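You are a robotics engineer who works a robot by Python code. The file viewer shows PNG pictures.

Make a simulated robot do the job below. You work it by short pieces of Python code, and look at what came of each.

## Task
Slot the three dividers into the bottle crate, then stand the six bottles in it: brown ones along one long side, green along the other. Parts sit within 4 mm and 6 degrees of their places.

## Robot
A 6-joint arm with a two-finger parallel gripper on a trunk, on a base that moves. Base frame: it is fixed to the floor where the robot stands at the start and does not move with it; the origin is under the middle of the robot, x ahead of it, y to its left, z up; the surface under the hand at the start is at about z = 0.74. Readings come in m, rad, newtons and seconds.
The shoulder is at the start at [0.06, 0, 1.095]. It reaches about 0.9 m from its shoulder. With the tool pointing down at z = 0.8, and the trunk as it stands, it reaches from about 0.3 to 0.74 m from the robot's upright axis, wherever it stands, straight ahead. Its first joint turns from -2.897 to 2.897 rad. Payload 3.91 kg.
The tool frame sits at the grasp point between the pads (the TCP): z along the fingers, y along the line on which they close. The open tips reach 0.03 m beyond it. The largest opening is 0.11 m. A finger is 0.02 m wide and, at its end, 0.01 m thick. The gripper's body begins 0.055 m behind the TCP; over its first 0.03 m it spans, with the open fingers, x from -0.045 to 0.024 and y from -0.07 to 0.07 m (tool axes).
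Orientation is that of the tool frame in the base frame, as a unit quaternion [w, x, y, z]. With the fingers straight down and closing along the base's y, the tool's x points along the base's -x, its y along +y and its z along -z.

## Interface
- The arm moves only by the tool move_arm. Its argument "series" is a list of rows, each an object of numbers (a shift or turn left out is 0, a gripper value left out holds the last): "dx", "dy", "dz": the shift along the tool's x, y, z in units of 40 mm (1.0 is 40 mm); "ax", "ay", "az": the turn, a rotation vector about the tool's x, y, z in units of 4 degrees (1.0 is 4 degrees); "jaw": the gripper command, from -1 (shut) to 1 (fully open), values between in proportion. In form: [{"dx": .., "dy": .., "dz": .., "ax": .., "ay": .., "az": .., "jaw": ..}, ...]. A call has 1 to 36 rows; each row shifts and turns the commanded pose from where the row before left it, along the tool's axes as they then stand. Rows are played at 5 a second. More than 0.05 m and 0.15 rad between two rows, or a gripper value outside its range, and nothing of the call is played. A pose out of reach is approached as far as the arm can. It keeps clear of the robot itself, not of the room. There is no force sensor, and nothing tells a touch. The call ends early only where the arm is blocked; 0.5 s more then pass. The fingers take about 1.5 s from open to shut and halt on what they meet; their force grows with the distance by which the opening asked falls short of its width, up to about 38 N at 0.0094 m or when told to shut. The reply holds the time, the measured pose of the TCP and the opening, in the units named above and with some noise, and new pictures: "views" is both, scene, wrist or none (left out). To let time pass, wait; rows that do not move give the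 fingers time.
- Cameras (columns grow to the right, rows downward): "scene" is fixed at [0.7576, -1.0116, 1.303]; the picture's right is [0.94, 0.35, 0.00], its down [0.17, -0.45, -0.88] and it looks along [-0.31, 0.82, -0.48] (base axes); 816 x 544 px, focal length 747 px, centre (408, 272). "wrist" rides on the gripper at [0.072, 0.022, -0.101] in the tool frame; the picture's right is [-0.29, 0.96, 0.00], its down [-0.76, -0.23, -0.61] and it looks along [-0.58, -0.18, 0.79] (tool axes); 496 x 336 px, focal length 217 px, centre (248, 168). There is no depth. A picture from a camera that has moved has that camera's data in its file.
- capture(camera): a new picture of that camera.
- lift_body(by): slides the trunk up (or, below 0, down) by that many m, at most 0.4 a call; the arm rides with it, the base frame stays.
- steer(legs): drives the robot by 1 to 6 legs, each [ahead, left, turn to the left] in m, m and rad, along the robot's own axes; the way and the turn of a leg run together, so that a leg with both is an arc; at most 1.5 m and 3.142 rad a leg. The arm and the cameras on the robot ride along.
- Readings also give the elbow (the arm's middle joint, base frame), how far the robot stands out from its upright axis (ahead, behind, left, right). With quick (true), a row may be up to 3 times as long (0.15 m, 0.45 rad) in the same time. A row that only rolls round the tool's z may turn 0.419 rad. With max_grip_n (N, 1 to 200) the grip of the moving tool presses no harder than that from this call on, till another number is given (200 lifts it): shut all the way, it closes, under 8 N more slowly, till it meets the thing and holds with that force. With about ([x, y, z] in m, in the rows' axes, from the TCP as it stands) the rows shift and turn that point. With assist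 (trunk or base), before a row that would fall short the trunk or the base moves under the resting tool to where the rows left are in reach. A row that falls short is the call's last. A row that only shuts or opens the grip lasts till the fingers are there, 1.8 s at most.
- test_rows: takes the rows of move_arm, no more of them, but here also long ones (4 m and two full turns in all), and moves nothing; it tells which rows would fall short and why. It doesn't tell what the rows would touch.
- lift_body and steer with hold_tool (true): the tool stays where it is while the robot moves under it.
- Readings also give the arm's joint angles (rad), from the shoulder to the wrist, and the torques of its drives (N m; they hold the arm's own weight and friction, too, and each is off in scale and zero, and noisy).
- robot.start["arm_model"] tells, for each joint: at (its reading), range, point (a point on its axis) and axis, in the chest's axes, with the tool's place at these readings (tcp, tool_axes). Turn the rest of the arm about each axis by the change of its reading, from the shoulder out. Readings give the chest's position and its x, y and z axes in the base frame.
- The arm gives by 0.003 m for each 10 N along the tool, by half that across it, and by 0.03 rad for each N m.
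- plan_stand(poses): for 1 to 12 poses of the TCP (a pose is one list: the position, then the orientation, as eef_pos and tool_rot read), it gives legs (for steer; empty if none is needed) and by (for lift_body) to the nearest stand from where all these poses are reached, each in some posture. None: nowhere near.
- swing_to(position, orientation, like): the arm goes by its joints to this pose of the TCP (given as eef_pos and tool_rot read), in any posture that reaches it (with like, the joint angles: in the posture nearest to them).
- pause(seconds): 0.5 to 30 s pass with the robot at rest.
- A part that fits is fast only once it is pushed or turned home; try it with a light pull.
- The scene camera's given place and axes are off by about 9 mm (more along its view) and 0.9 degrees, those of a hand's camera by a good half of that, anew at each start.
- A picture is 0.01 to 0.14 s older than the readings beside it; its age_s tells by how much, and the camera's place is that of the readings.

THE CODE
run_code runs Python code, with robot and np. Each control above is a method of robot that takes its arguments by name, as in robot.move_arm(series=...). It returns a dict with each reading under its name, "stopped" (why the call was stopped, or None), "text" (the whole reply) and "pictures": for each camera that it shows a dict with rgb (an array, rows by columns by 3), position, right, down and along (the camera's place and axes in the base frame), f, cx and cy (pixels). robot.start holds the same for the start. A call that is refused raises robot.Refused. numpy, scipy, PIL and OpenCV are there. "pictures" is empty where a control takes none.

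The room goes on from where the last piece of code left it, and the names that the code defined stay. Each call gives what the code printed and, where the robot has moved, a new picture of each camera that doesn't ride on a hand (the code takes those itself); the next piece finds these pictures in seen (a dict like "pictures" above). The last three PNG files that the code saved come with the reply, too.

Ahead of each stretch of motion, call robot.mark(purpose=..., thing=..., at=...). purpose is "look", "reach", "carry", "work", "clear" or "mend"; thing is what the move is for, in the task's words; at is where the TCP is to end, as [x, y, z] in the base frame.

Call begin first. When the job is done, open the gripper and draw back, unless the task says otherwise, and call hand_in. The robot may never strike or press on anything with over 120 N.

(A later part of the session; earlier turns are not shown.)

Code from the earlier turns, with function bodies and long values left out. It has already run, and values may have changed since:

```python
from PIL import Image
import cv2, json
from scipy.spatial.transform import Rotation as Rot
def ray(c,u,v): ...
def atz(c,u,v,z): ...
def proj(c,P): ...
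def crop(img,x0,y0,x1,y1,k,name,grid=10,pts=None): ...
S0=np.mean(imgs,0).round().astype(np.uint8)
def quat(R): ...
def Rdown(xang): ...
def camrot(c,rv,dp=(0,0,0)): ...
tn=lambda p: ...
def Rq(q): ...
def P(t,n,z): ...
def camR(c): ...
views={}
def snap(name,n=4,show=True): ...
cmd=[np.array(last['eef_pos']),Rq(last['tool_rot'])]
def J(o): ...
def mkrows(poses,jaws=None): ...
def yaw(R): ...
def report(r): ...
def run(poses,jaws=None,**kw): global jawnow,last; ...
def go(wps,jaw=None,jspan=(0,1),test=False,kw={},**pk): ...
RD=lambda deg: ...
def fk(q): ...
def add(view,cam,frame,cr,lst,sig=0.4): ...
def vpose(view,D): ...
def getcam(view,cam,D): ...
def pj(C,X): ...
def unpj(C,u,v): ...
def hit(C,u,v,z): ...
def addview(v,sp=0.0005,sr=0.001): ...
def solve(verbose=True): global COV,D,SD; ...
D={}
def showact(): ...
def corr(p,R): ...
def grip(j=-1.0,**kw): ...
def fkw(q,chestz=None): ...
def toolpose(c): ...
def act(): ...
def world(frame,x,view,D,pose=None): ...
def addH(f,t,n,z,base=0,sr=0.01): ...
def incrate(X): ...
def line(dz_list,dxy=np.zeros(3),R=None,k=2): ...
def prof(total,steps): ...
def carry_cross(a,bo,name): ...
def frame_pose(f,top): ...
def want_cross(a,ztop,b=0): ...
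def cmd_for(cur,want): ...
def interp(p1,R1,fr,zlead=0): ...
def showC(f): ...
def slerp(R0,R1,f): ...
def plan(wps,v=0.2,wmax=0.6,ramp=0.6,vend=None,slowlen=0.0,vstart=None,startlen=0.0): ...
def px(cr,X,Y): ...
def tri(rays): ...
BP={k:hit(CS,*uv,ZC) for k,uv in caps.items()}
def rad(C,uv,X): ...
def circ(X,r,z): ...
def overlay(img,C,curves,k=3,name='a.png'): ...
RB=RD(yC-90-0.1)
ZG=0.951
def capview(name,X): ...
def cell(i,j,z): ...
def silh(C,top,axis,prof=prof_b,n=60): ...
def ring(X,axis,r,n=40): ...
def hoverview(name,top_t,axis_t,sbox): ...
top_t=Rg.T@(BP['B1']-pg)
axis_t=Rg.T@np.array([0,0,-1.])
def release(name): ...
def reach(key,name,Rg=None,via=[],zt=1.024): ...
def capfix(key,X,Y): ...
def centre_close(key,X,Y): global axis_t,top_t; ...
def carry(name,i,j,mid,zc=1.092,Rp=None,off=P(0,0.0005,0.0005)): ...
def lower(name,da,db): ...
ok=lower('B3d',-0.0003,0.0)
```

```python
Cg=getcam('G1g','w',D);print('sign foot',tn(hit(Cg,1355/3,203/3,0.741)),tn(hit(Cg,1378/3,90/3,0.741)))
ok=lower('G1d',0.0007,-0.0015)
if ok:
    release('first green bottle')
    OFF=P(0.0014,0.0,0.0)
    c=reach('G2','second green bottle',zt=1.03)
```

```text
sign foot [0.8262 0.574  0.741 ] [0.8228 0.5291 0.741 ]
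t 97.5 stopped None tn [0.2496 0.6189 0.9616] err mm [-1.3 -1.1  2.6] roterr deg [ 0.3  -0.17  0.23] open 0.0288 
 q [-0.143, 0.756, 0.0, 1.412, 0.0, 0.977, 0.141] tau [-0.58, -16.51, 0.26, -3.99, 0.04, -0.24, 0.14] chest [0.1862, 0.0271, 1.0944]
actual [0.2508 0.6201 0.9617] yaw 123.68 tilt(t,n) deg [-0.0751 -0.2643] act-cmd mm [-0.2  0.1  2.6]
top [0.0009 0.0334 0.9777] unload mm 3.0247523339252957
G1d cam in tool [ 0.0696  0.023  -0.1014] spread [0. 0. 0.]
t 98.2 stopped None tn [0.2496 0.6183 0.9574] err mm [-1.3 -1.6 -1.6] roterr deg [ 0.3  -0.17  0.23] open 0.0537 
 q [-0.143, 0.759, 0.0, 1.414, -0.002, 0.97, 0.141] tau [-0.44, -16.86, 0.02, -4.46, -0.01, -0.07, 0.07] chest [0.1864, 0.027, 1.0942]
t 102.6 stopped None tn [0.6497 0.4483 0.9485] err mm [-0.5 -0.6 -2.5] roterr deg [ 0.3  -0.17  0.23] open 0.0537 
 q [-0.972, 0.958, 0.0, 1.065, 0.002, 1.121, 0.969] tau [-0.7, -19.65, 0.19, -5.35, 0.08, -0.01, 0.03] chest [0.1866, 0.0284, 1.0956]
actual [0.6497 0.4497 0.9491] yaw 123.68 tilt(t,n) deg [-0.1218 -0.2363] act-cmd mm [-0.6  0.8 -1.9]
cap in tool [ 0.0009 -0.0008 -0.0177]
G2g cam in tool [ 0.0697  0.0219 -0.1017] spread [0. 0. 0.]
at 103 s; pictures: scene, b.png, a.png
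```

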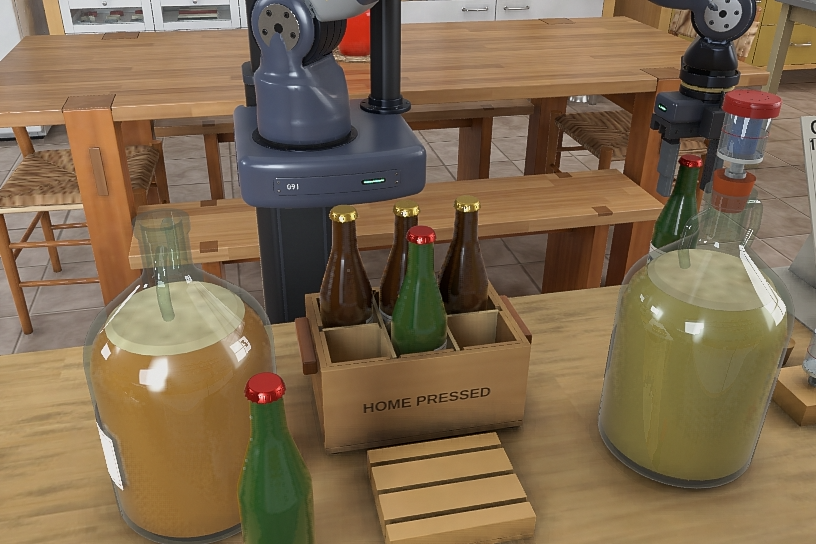

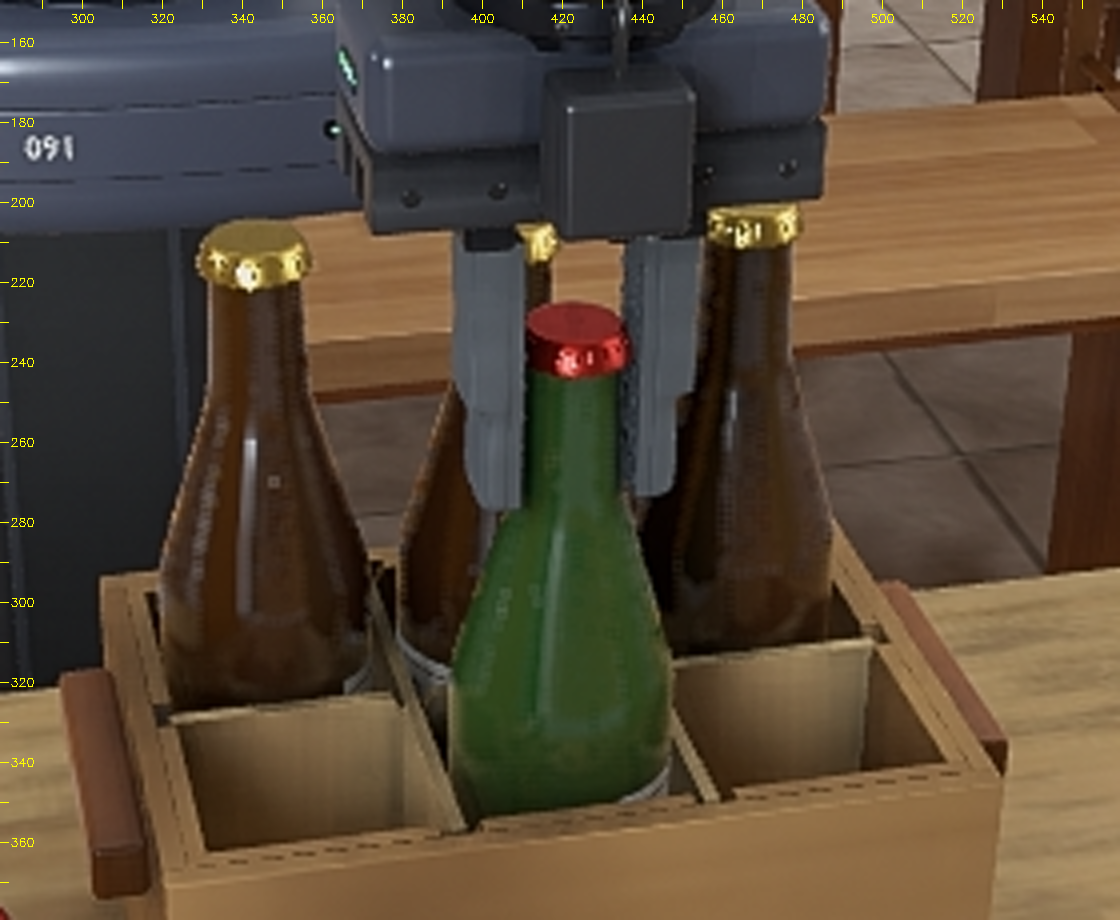

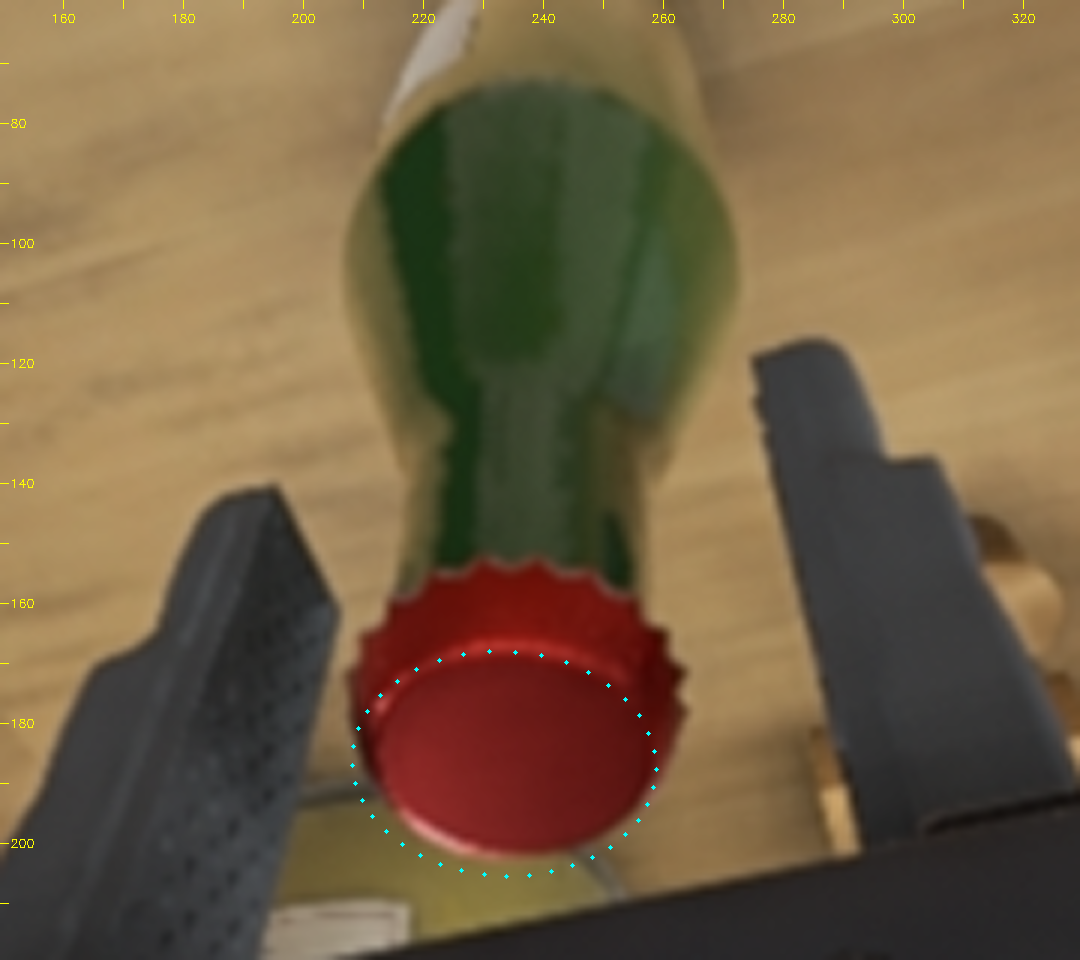

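```python
centre_close('G2',515,752)
carry('second green bottle',1,1,[(0.53,0.515),(0.42,0.59),(0.36,0.618)],zc=1.096,off=P(0.0005,0.0,0.0008))
c=hoverview('G2h',top_t,axis_t,(400,90,560,370))
```

```text
cap in tool (picture) [ 0.0024  0.0006 -0.0172]
t 103.3 stopped None tn [0.65   0.4495 0.9488] err mm [-0.3  0.7 -2.2] roterr deg [ 0.24 -0.27  0.23] open 0.0292 
 q [-0.97, 0.962, 0.0, 1.058, 0.002, 1.126, 0.969] tau [-0.28, -20.29, 0.05, -5.09, -0.07, -0.1, 0.07] chest [0.1867, 0.0284, 1.0956]
t 107.7 stopped None tn [0.3175 0.6199 1.0732] err mm [-0.7 -0.4 -0.9] roterr deg [ 0.4  -0.22  0.23] open 0.0292 
 q [-0.276, 0.637, 0.0, 1.227, -0.002, 1.283, 0.276] tau [-0.52, -18.72, 0.03, -7.58, 0.06, -0.03, 0.02] chest [0.1864, 0.0274, 1.0953]
actual [0.3187 0.6208 1.0734] yaw 123.74 tilt(t,n) deg [-0.2307 -0.3656] act-cmd mm [ 0.5  0.5 -0.6]
G2h cam in tool [ 0.0703  0.0233 -0.1011] spread [0. 0. 0.]
model top [0.0688 0.0345 1.0907] bottom [0.0688 0.0342 0.8667]
at 108 s; pictures: scene, a.png, b.png
```

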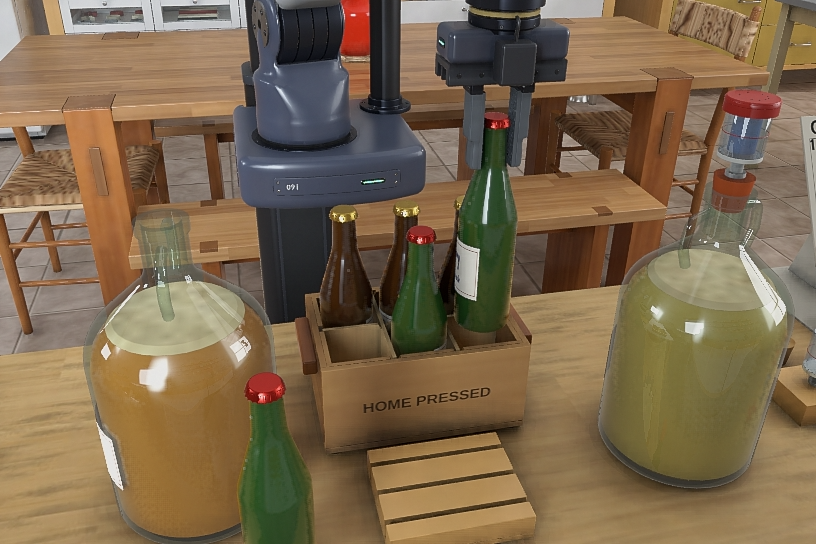

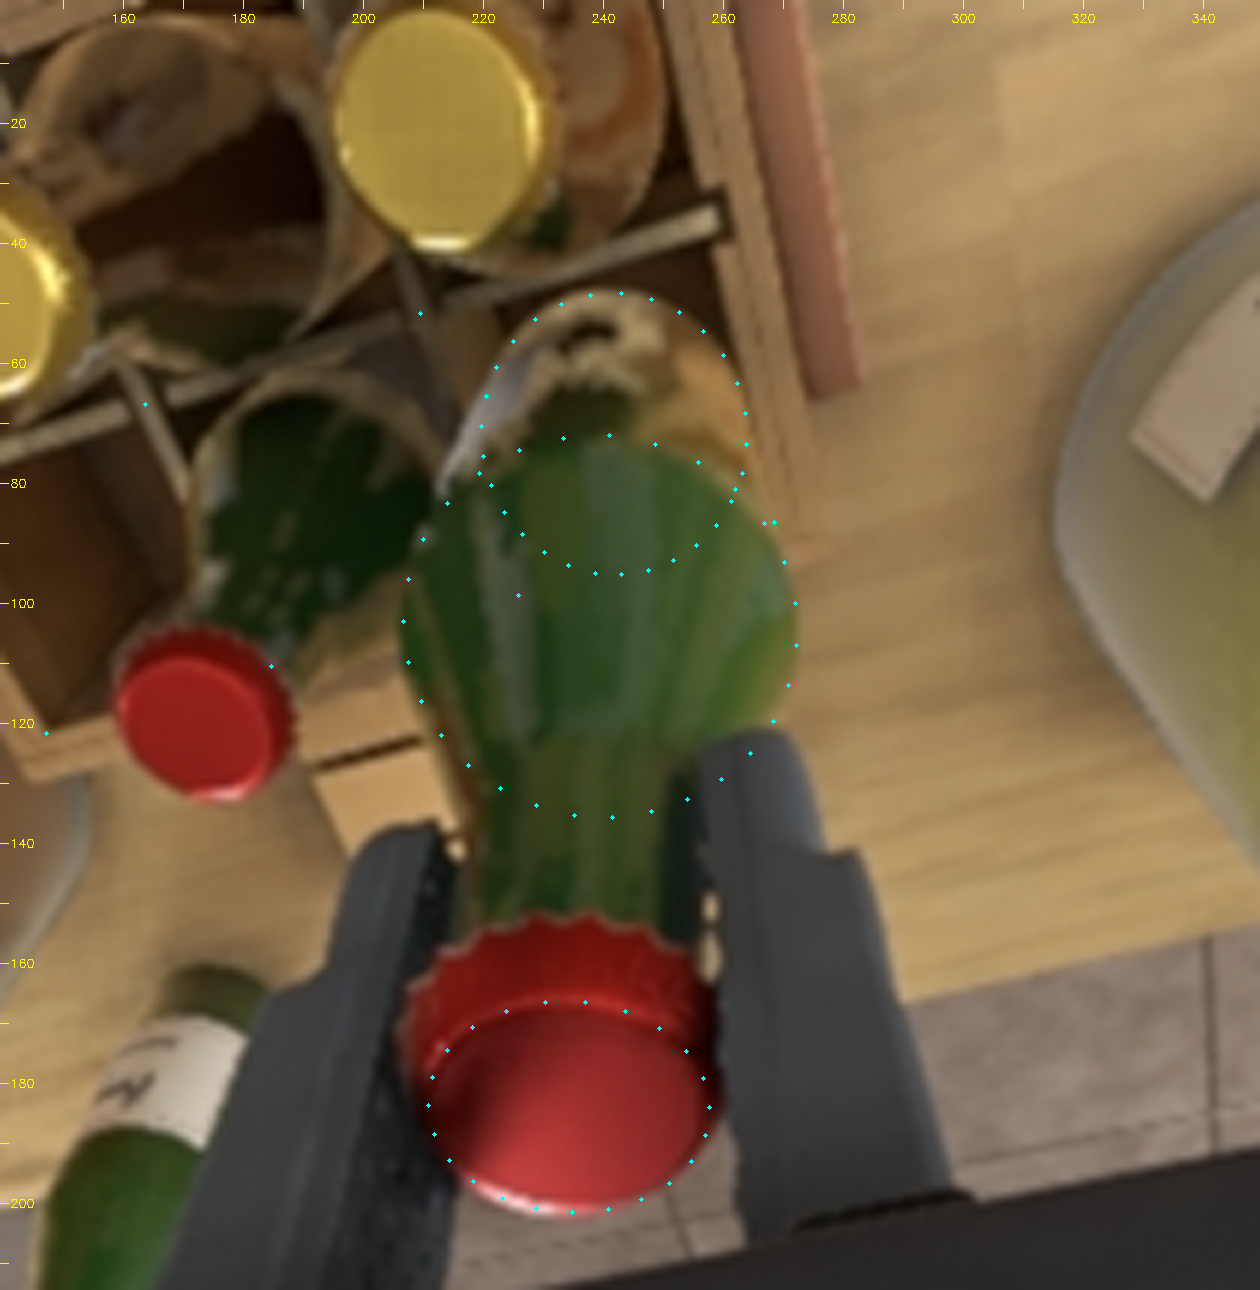

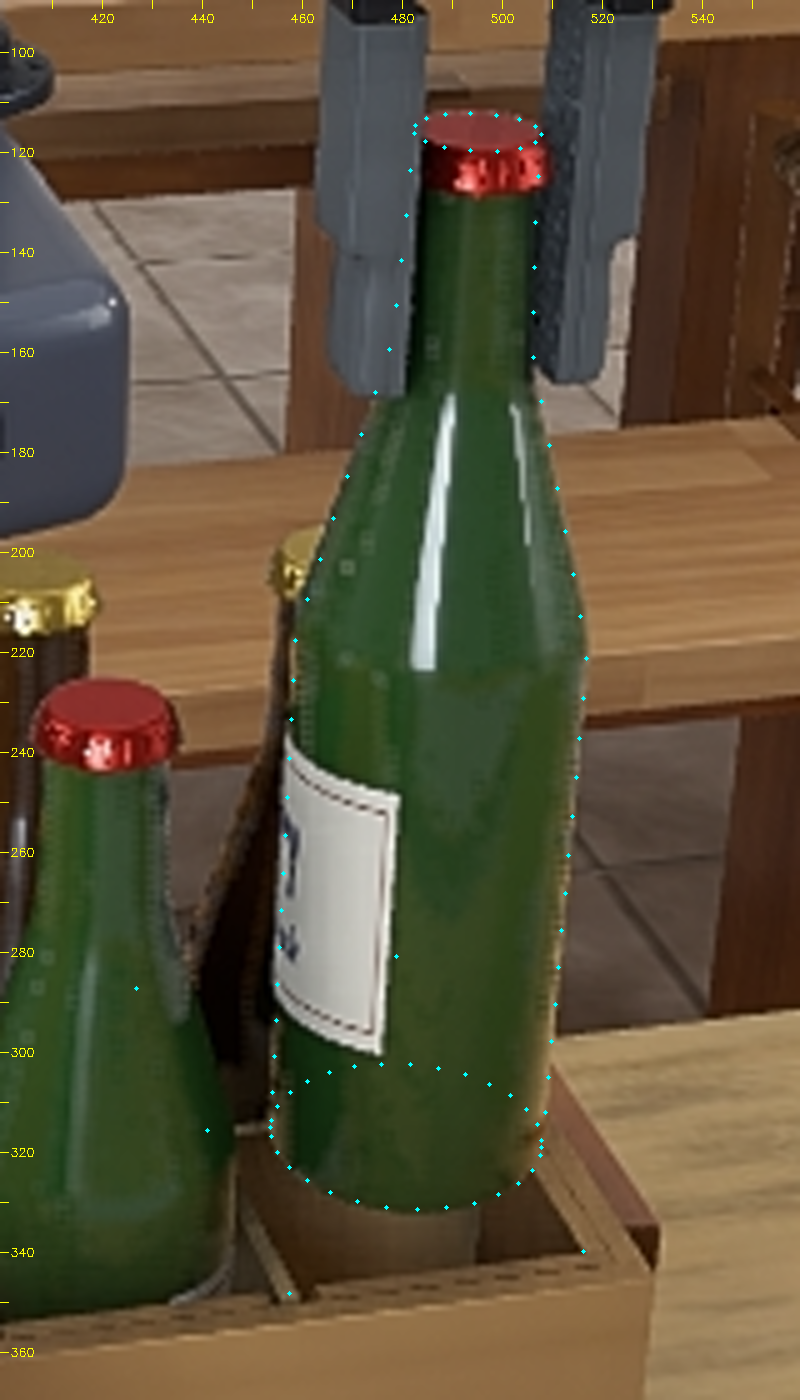

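```python
ok=lower('G2d',-0.0008,-0.0006)
RT=Rot.from_rotvec(RB[:,1]*np.radians(-14)).as_matrix()@RB;print(tn(RT[:,2]))
if ok:
    release('second green bottle')
    gb=np.r_[BP['G3'][:2],ZG]+P(0.0,-0.0015,0.001)
    robot.mark(purpose='reach',thing='third green bottle',at=list(gb))
    a=tn(cmd[0]);b=tn(gb)
    r=go([(P(a[0],a[1],0.995),RB),(P(a[0]-0.016,a[1]+0.018,1.028),slerp(RB,RT,.08)),(P(0.19,0.755,1.035),slerp(RB,RT,.7)),(P(b[0]+0.018,b[1]-0.008,1.016),RT),(P(b[0],b[1],0.987),RT),(gb,RT)],v=0.2,vend=0.08,slowlen=0.025)
    p,R=showact();print('cap in tool',R.T@(BP['G3']-p))
    c=capview('G3g',BP['G3'])
    Image.fromarray(c['img']).resize((1488,1008),Image.BICUBIC).save('w.png')
```

```text
t 110.7 stopped None tn [0.3163 0.62   0.96  ] err mm [-1.1  0.3  1.9] roterr deg [ 0.14 -0.21  0.23] open 0.0292 
 q [-0.274, 0.791, 0.0, 1.353, -0.003, 1.0, 0.274] tau [-1.25, -16.45, 0.1, -3.5, 0.09, 0.07, 0.06] chest [0.1862, 0.0275, 1.0955]
actual [0.3167 0.6197 0.9592] yaw 123.70 tilt(t,n) deg [-0.237  -0.1805] act-cmd mm [-0.7 -0.   1.1]
top [0.0669 0.0333 0.9764] unload mm 1.725031842223279
G2d cam in tool [ 0.072   0.0222 -0.0999] spread [0. 0. 0.]
[ 0.0036  0.2419 -0.9703]
t 111.5 stopped None tn [0.3166 0.6193 0.956 ] err mm [-0.8 -0.5 -2.1] roterr deg [ 0.19 -0.37  0.23] open 0.0544 
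 q [-0.274, 0.794, 0.0, 1.354, -0.005, 0.995, 0.276] tau [-0.64, -16.58, -0.14, -4.81, 0.09, -0.05, 0.04] chest [0.1862, 0.0275, 1.0953]
t 114.9 stopped None tn [0.0859 0.8225 0.9526] err mm [ 0.8 -1.1  0.6] roterr deg [0.24 0.09 0.07] open 0.0544 
 q [0.155, 1.173, 0.0, 0.644, 0.042, 1.087, -0.169] tau [-0.89, -23.54, -0.06, -6.26, 0.08, -0.32, 0.1] chest [0.185, 0.0263, 1.094]
actual [0.0852 0.8228 0.9526] yaw 123.52 tilt(t,n) deg [ 0.2584 13.555 ] act-cmd mm [ 0.  -0.8  0.6]
cap in tool [-0.0056 -0.0001 -0.0132]
G3g cam in tool [ 0.0708  0.0203 -0.1009] spread [0. 0. 0.]
at 115 s; pictures: scene, b.png, a.png, w.png
```

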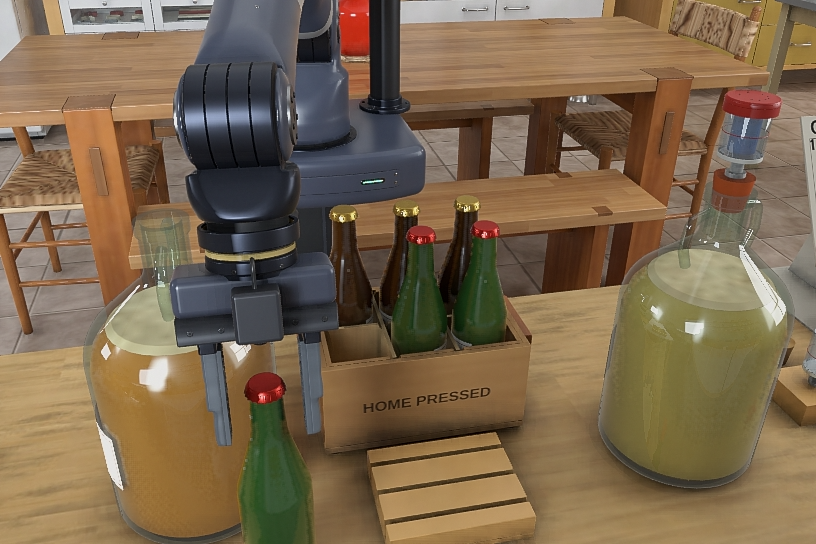

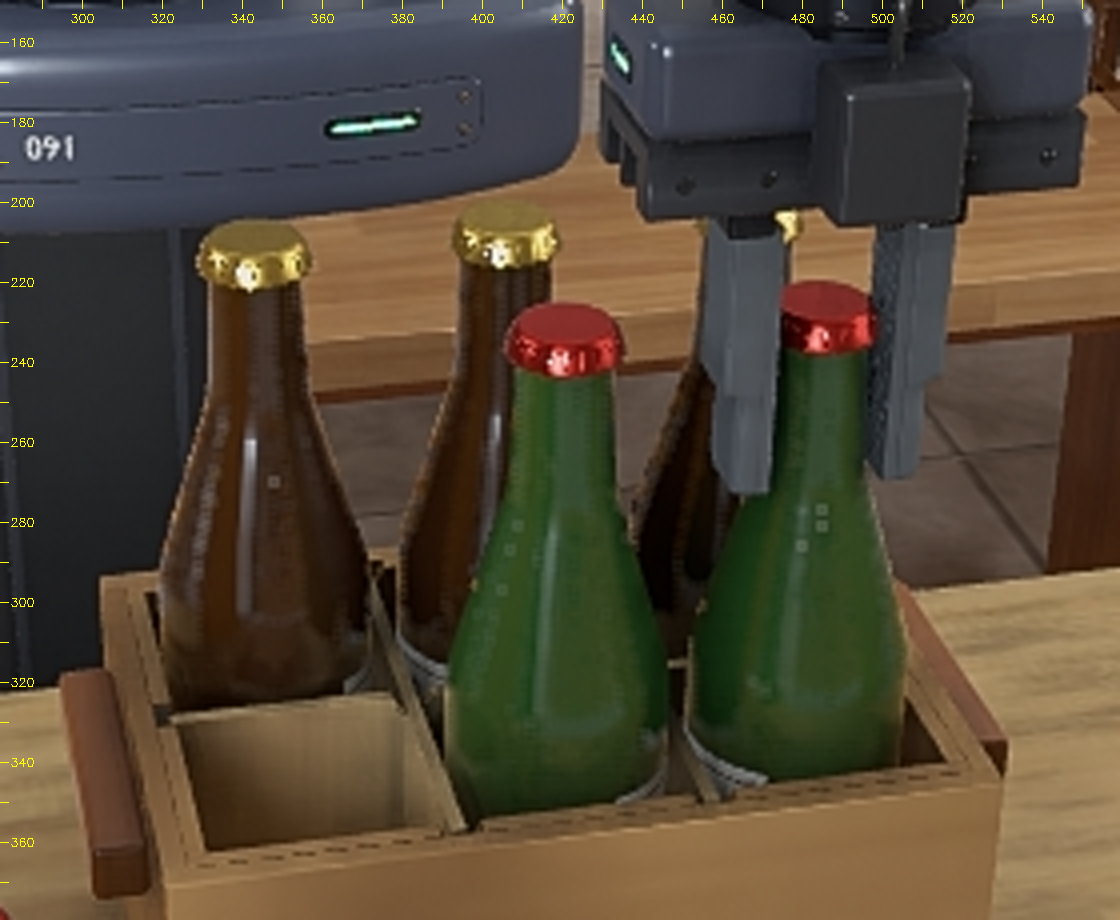

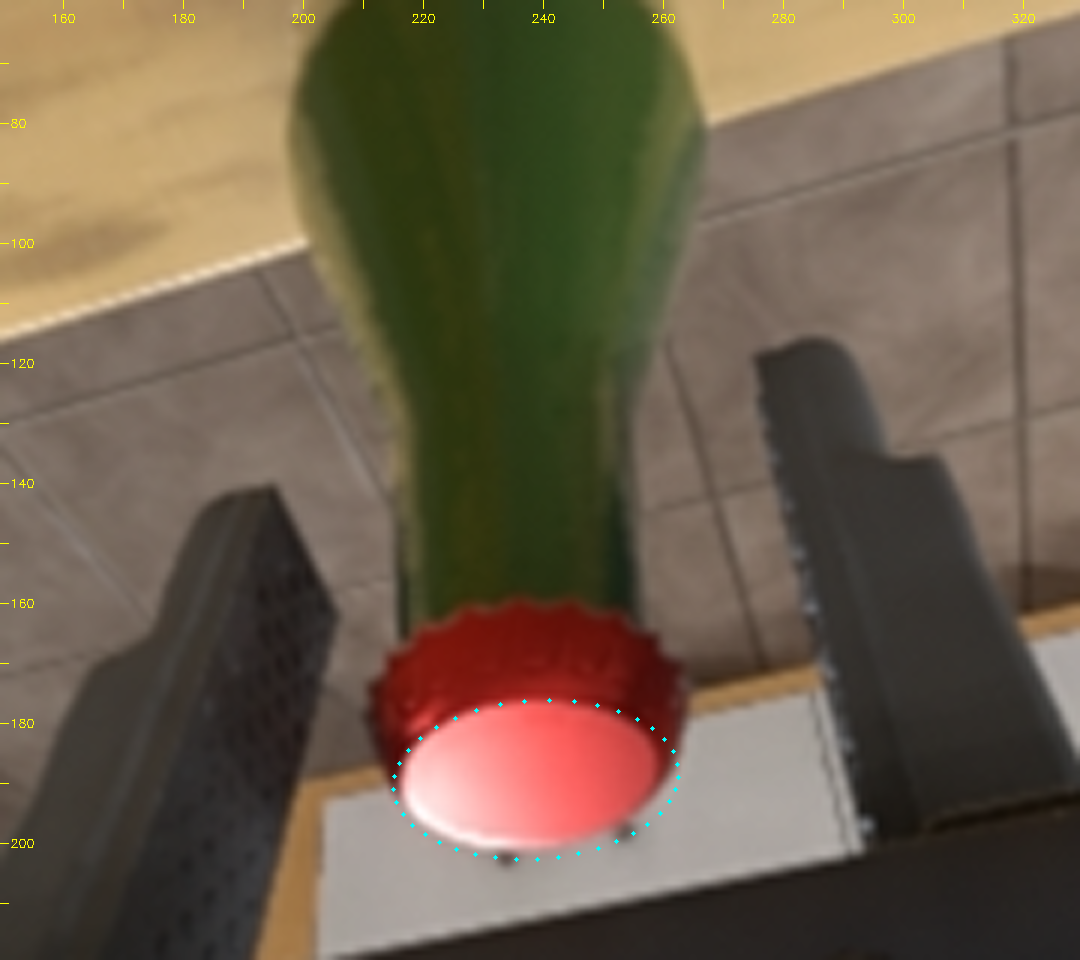

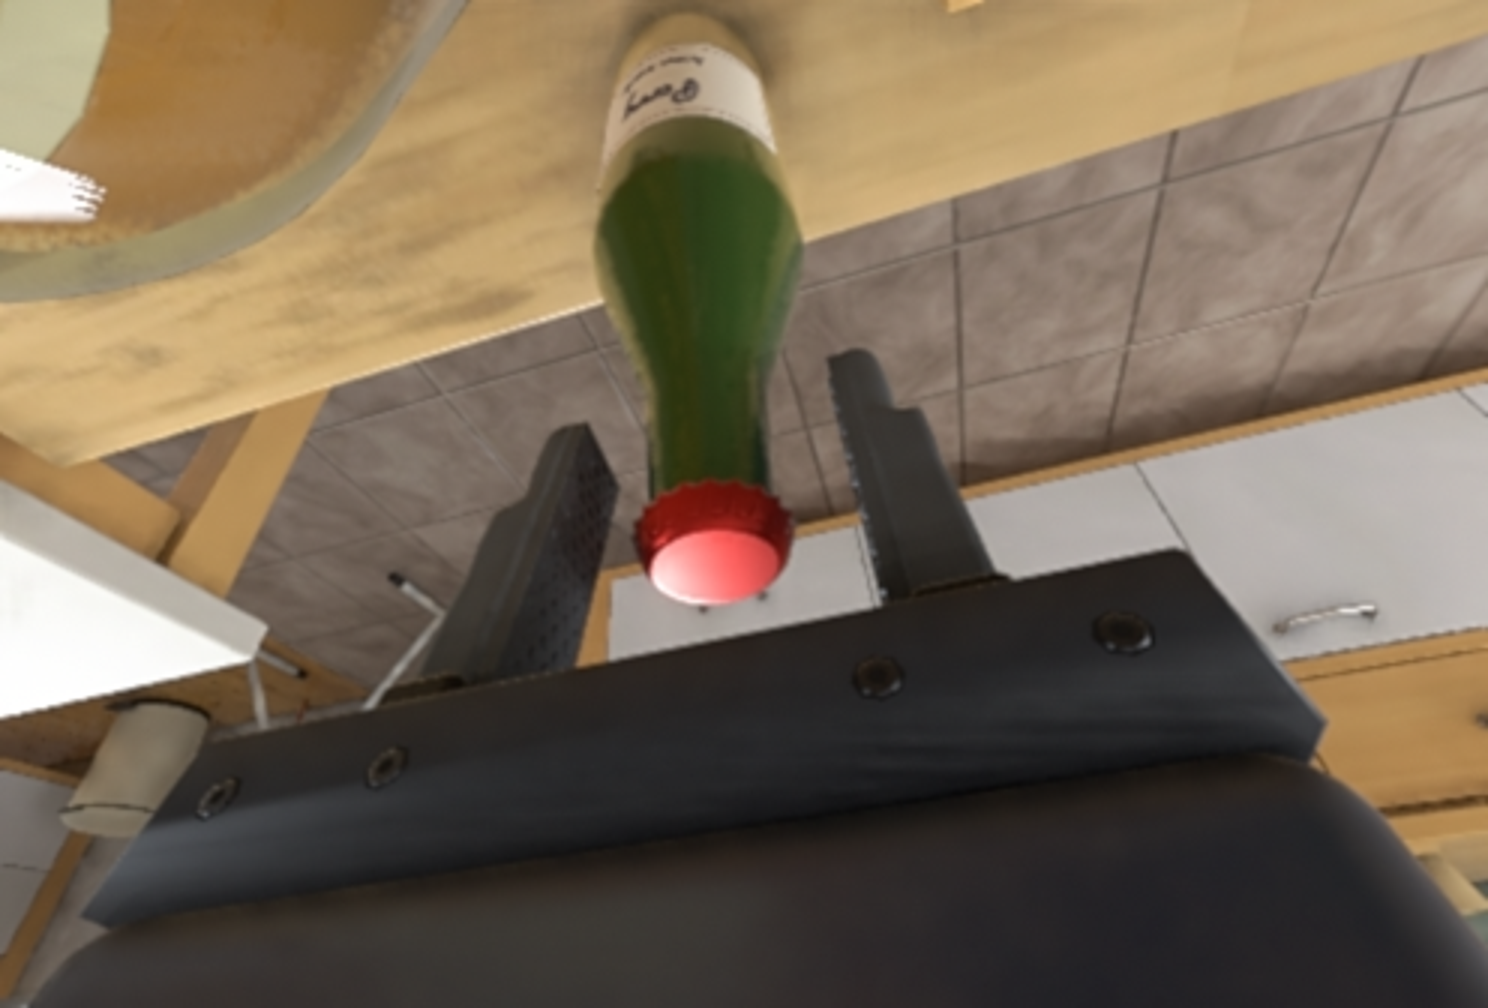

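```python
d,R=capfix('G3',531,774)
grip()
p,R=act();top_t=np.array([d[0],0,d[2]]);axis_t=R.T@np.array([0,0,-1.])
robot.mark(purpose='carry',thing='third green bottle',at=list(cell(-1,1,0.962)))
tg=cell(-1,1,1.0905)-RT@top_t+P(0.0,0.0,0.001);a=tn(cmd[0])
go([(P(a[0],a[1],0.985),RT),(P(0.105,0.812,1.045),RT),(P(0.158,0.745,1.092),RT),(P(0.177,0.67,1.098),RT),(tg,RT)],v=0.17,vstart=0.05,startlen=0.01)
p,R=showact()
c=hoverview('G3h',top_t,axis_t,(270,100,430,380))
```

```text
cap in tool (picture) [-0.0041 -0.0002 -0.0131]
t 116.3 stopped None tn [0.0831 0.8227 0.952 ] err mm [-2.1 -0.9  0. ] roterr deg [ 0.07 -0.19 -0.13] open 0.0287 
 q [0.154, 1.171, 0.0, 0.651, 0.038, 1.079, -0.168] tau [-1.12, -23.04, 0.15, -6.09, 0.26, -0.2, 0.1] chest [0.185, 0.0262, 1.094]
t 119.5 stopped None tn [0.1818 0.6189 1.0772] err mm [-0.3 -0.6 -0.6] roterr deg [ 0.11 -0.1  -0.01] open 0.0287 
 q [-0.005, 0.459, 0.0, 1.508, -0.003, 0.934, 0.009] tau [-0.58, -16.3, -0.16, -7.64, 0.07, -0.64, 0.02] chest [0.185, 0.0268, 1.094]
actual [0.1828 0.6196 1.0771] yaw 123.48 tilt(t,n) deg [ 0.1933 13.6415] act-cmd mm [ 0.7  0.1 -0.8]
G3h cam in tool [ 0.0702  0.0224 -0.1004] spread [0. 0. 0.]
model top [-0.0671  0.034   1.0907] bottom [-0.0665  0.0338  0.8667]
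at 120 s; pictures: scene, a.png, b.png
```

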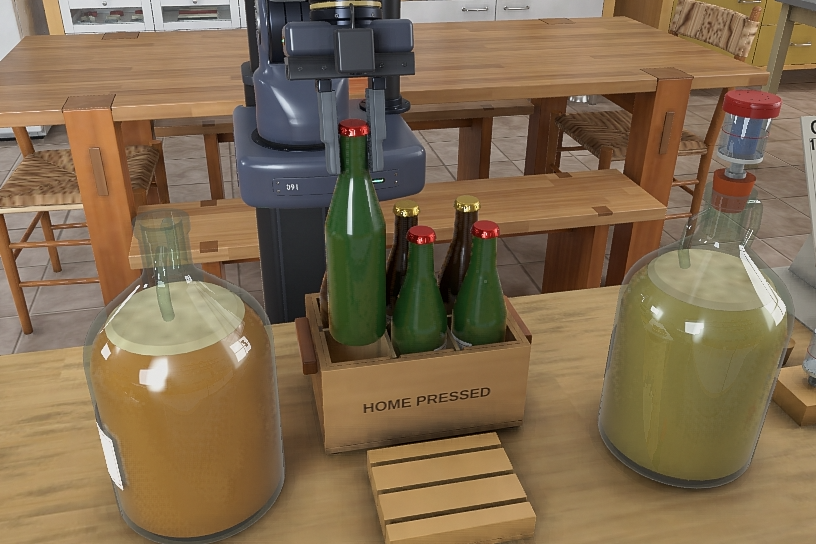

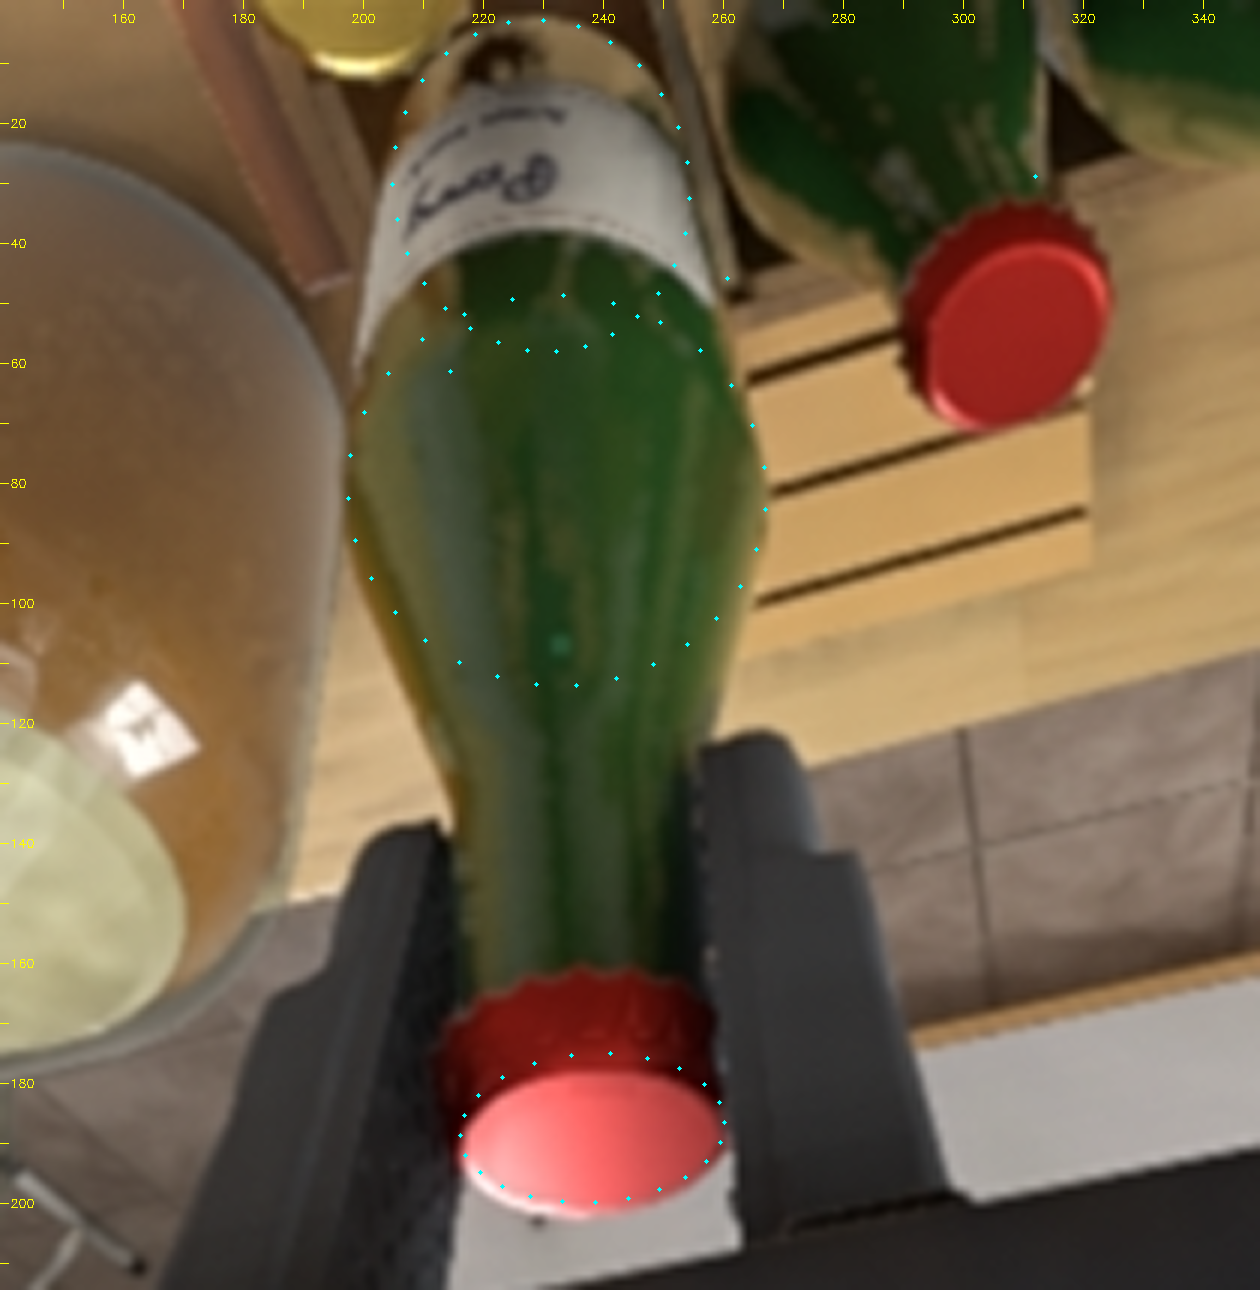

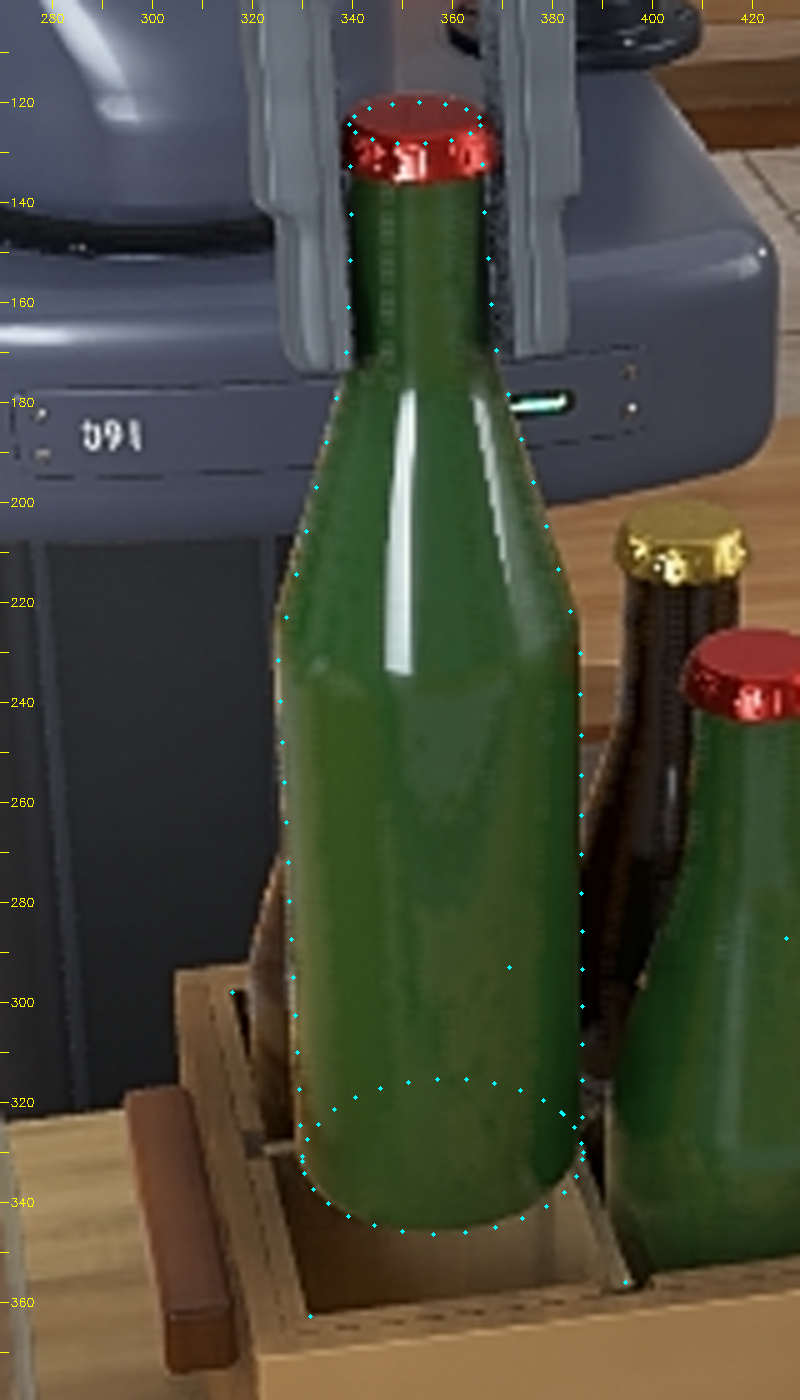

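```python
top_t=top_t-axis_t*0.0012
ok=lower('G3d',-0.0005,-0.0004)
if ok:
    release('third green bottle')
    a=tn(cmd[0]);end=P(a[0]-0.005,a[1]-0.04,1.12)
    robot.mark(purpose='clear',thing='bottle crate',at=list(end))
    go([(P(a[0],a[1]-0.002,1.02),RT),(end,slerp(RT,RB,.8))],jaw=1.0,jspan=(0.5,1),v=0.18)
    showact();c=snap('fin',n=6,show=False)
    crop(c['img'],120,0,420,220,5,'a.png');crop(c['simg'],280,180,560,470,5,'b.png')
```

```text
t 122.5 stopped None tn [0.1827 0.6188 0.9615] err mm [ 1.1 -0.3  0.9] roterr deg [ 0.07 -0.19 -0.13] open 0.0287 
 q [-0.003, 0.651, 0.0, 1.627, -0.009, 0.621, 0.012] tau [-1.18, -13.44, 0.04, -4.39, 0.09, -0.59, 0.09] chest [0.1859, 0.0283, 1.0954]
actual [0.1821 0.619  0.9618] yaw 123.48 tilt(t,n) deg [-0.0121 13.703 ] act-cmd mm [ 0.5 -0.1  1.1]
top [-0.0677  0.0334  0.9766] unload mm 1.9315003854947221
G3d cam in tool [ 0.0712  0.0208 -0.1014] spread [0. 0. 0.]
t 123.3 stopped None tn [0.1813 0.6178 0.96  ] err mm [-0.3 -1.3 -0.6] roterr deg [ 0.01 -0.29 -0.14] open 0.0537 
 q [-0.005, 0.654, 0.0, 1.628, -0.01, 0.614, 0.016] tau [0.01, -15.3, 0.11, -4.23, 0.06, -0.33, -0.04] chest [0.1859, 0.0282, 1.0952]
t 126.0 stopped None tn [0.1765 0.5785 1.1203] err mm [-0.1 -0.5  0.3] roterr deg [0.08 0.03 0.08] open 0.1096 
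 q [0.01, 0.407, 0.0, 1.428, 0.002, 1.257, -0.009] tau [-0.23, -11.98, -0.15, -5.67, -0.03, -0.17, 0.05] chest [0.1858, 0.0284, 1.0952]
actual [0.1766 0.58   1.119 ] yaw 123.54 tilt(t,n) deg [0.0639 2.7416] act-cmd mm [ 0.   0.9 -1. ]
fin cam in tool [ 0.07    0.0216 -0.0989] spread [0. 0. 0.]
at 126 s; pictures: scene, a.png, b.png
```

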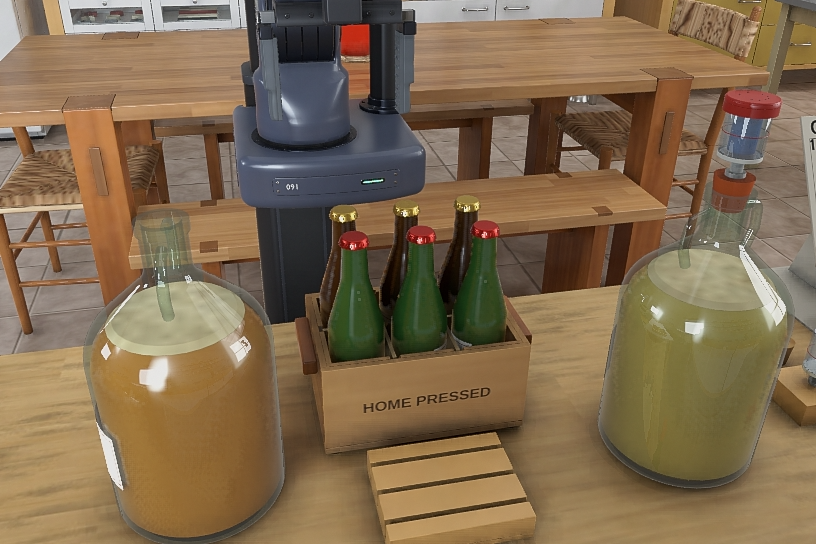

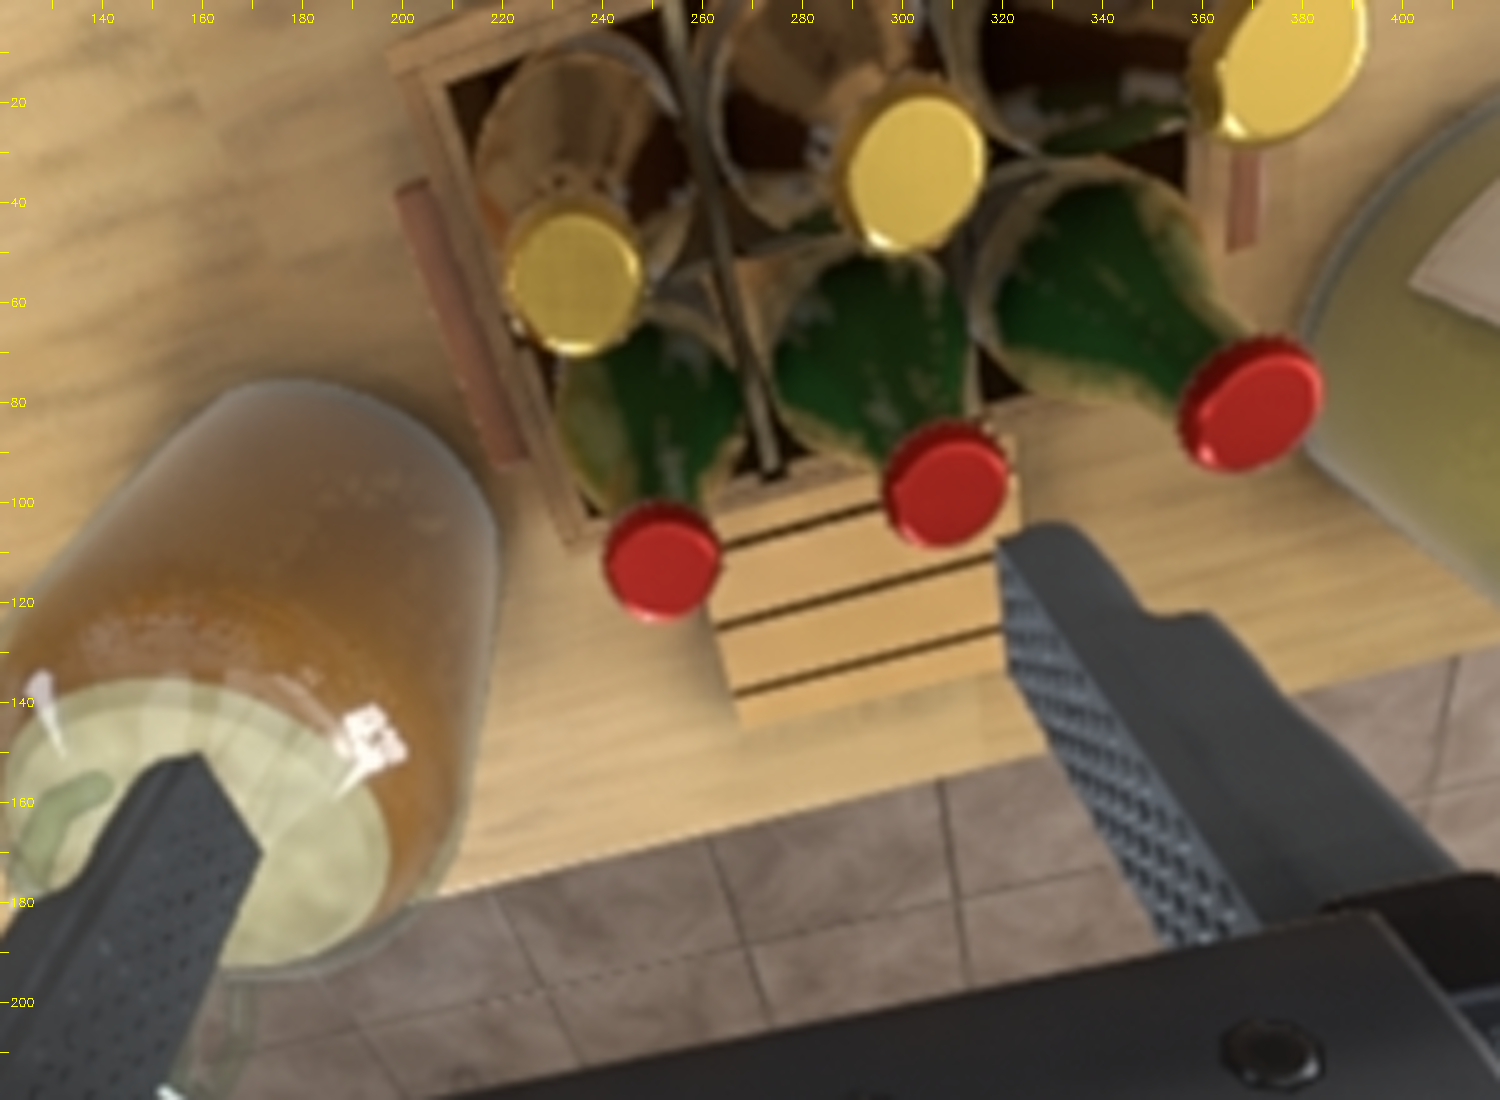

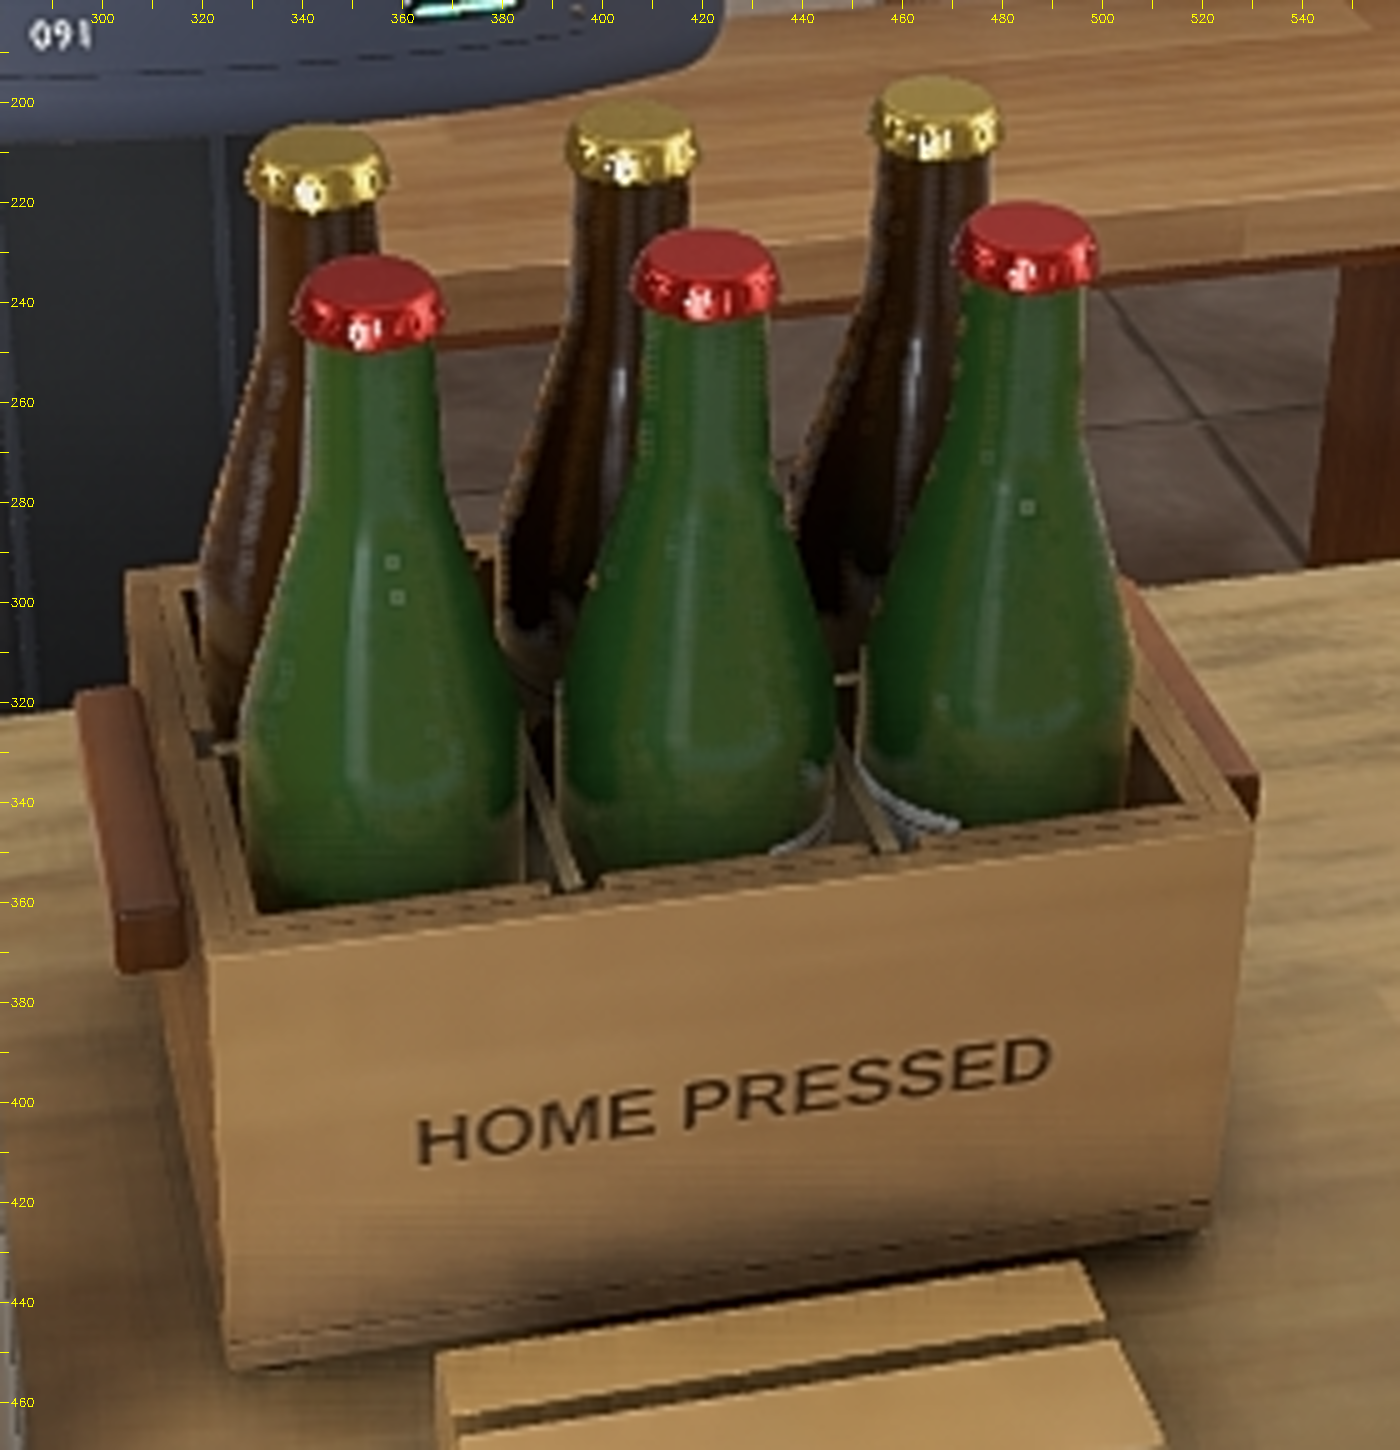

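```python
CS=getcam('s','s',D);CF=getcam('fin','w',D)
for k,ij,sxy,wxy in [('B1',(-1,-1),(317,149),(574,283)),('B2',(0,-1),(632,123),(915,172)),('B3',(1,-1),(937,99),(1294,58)),('G3',(-1,1),(368,282),(661,570)),('G1',(0,1),(705,254),(946,494)),('G2',(1,1),(1027,227),(1252,410))]:
    X,e=tri([unpj(CS,*px((280,180,5),*sxy)),unpj(CF,*px((120,0,5),*wxy))])
    print(k,'off mm',np.round(1000*(incrate(X)-[ij[0]*.0678,ij[1]*.0339,0.9765]),1),e)
Image.fromarray(cv2.resize((S0//2+views['fin']['simg']//2),None,fx=2,fy=2,interpolation=cv2.INTER_CUBIC)).save('a.png')
```

```text
B1 off mm [-1.   0.1 -0. ] [np.float64(0.1), np.float64(0.1)]
B2 off mm [-0.4  0.1  0. ] [np.float64(0.1), np.float64(0.1)]
B3 off mm [0.  1.6 0.5] [np.float64(0.2), np.float64(0.2)]
G3 off mm [-0.8 -2.6 -0.1] [np.float64(0.1), np.float64(0.1)]
G1 off mm [-0.8 -1.7 -0.2] [np.float64(0.2), np.float64(0.2)]
G2 off mm [-1.3 -1.2 -0.6] [np.float64(0.6), np.float64(0.6)]
at 126 s; pictures: a.png
```

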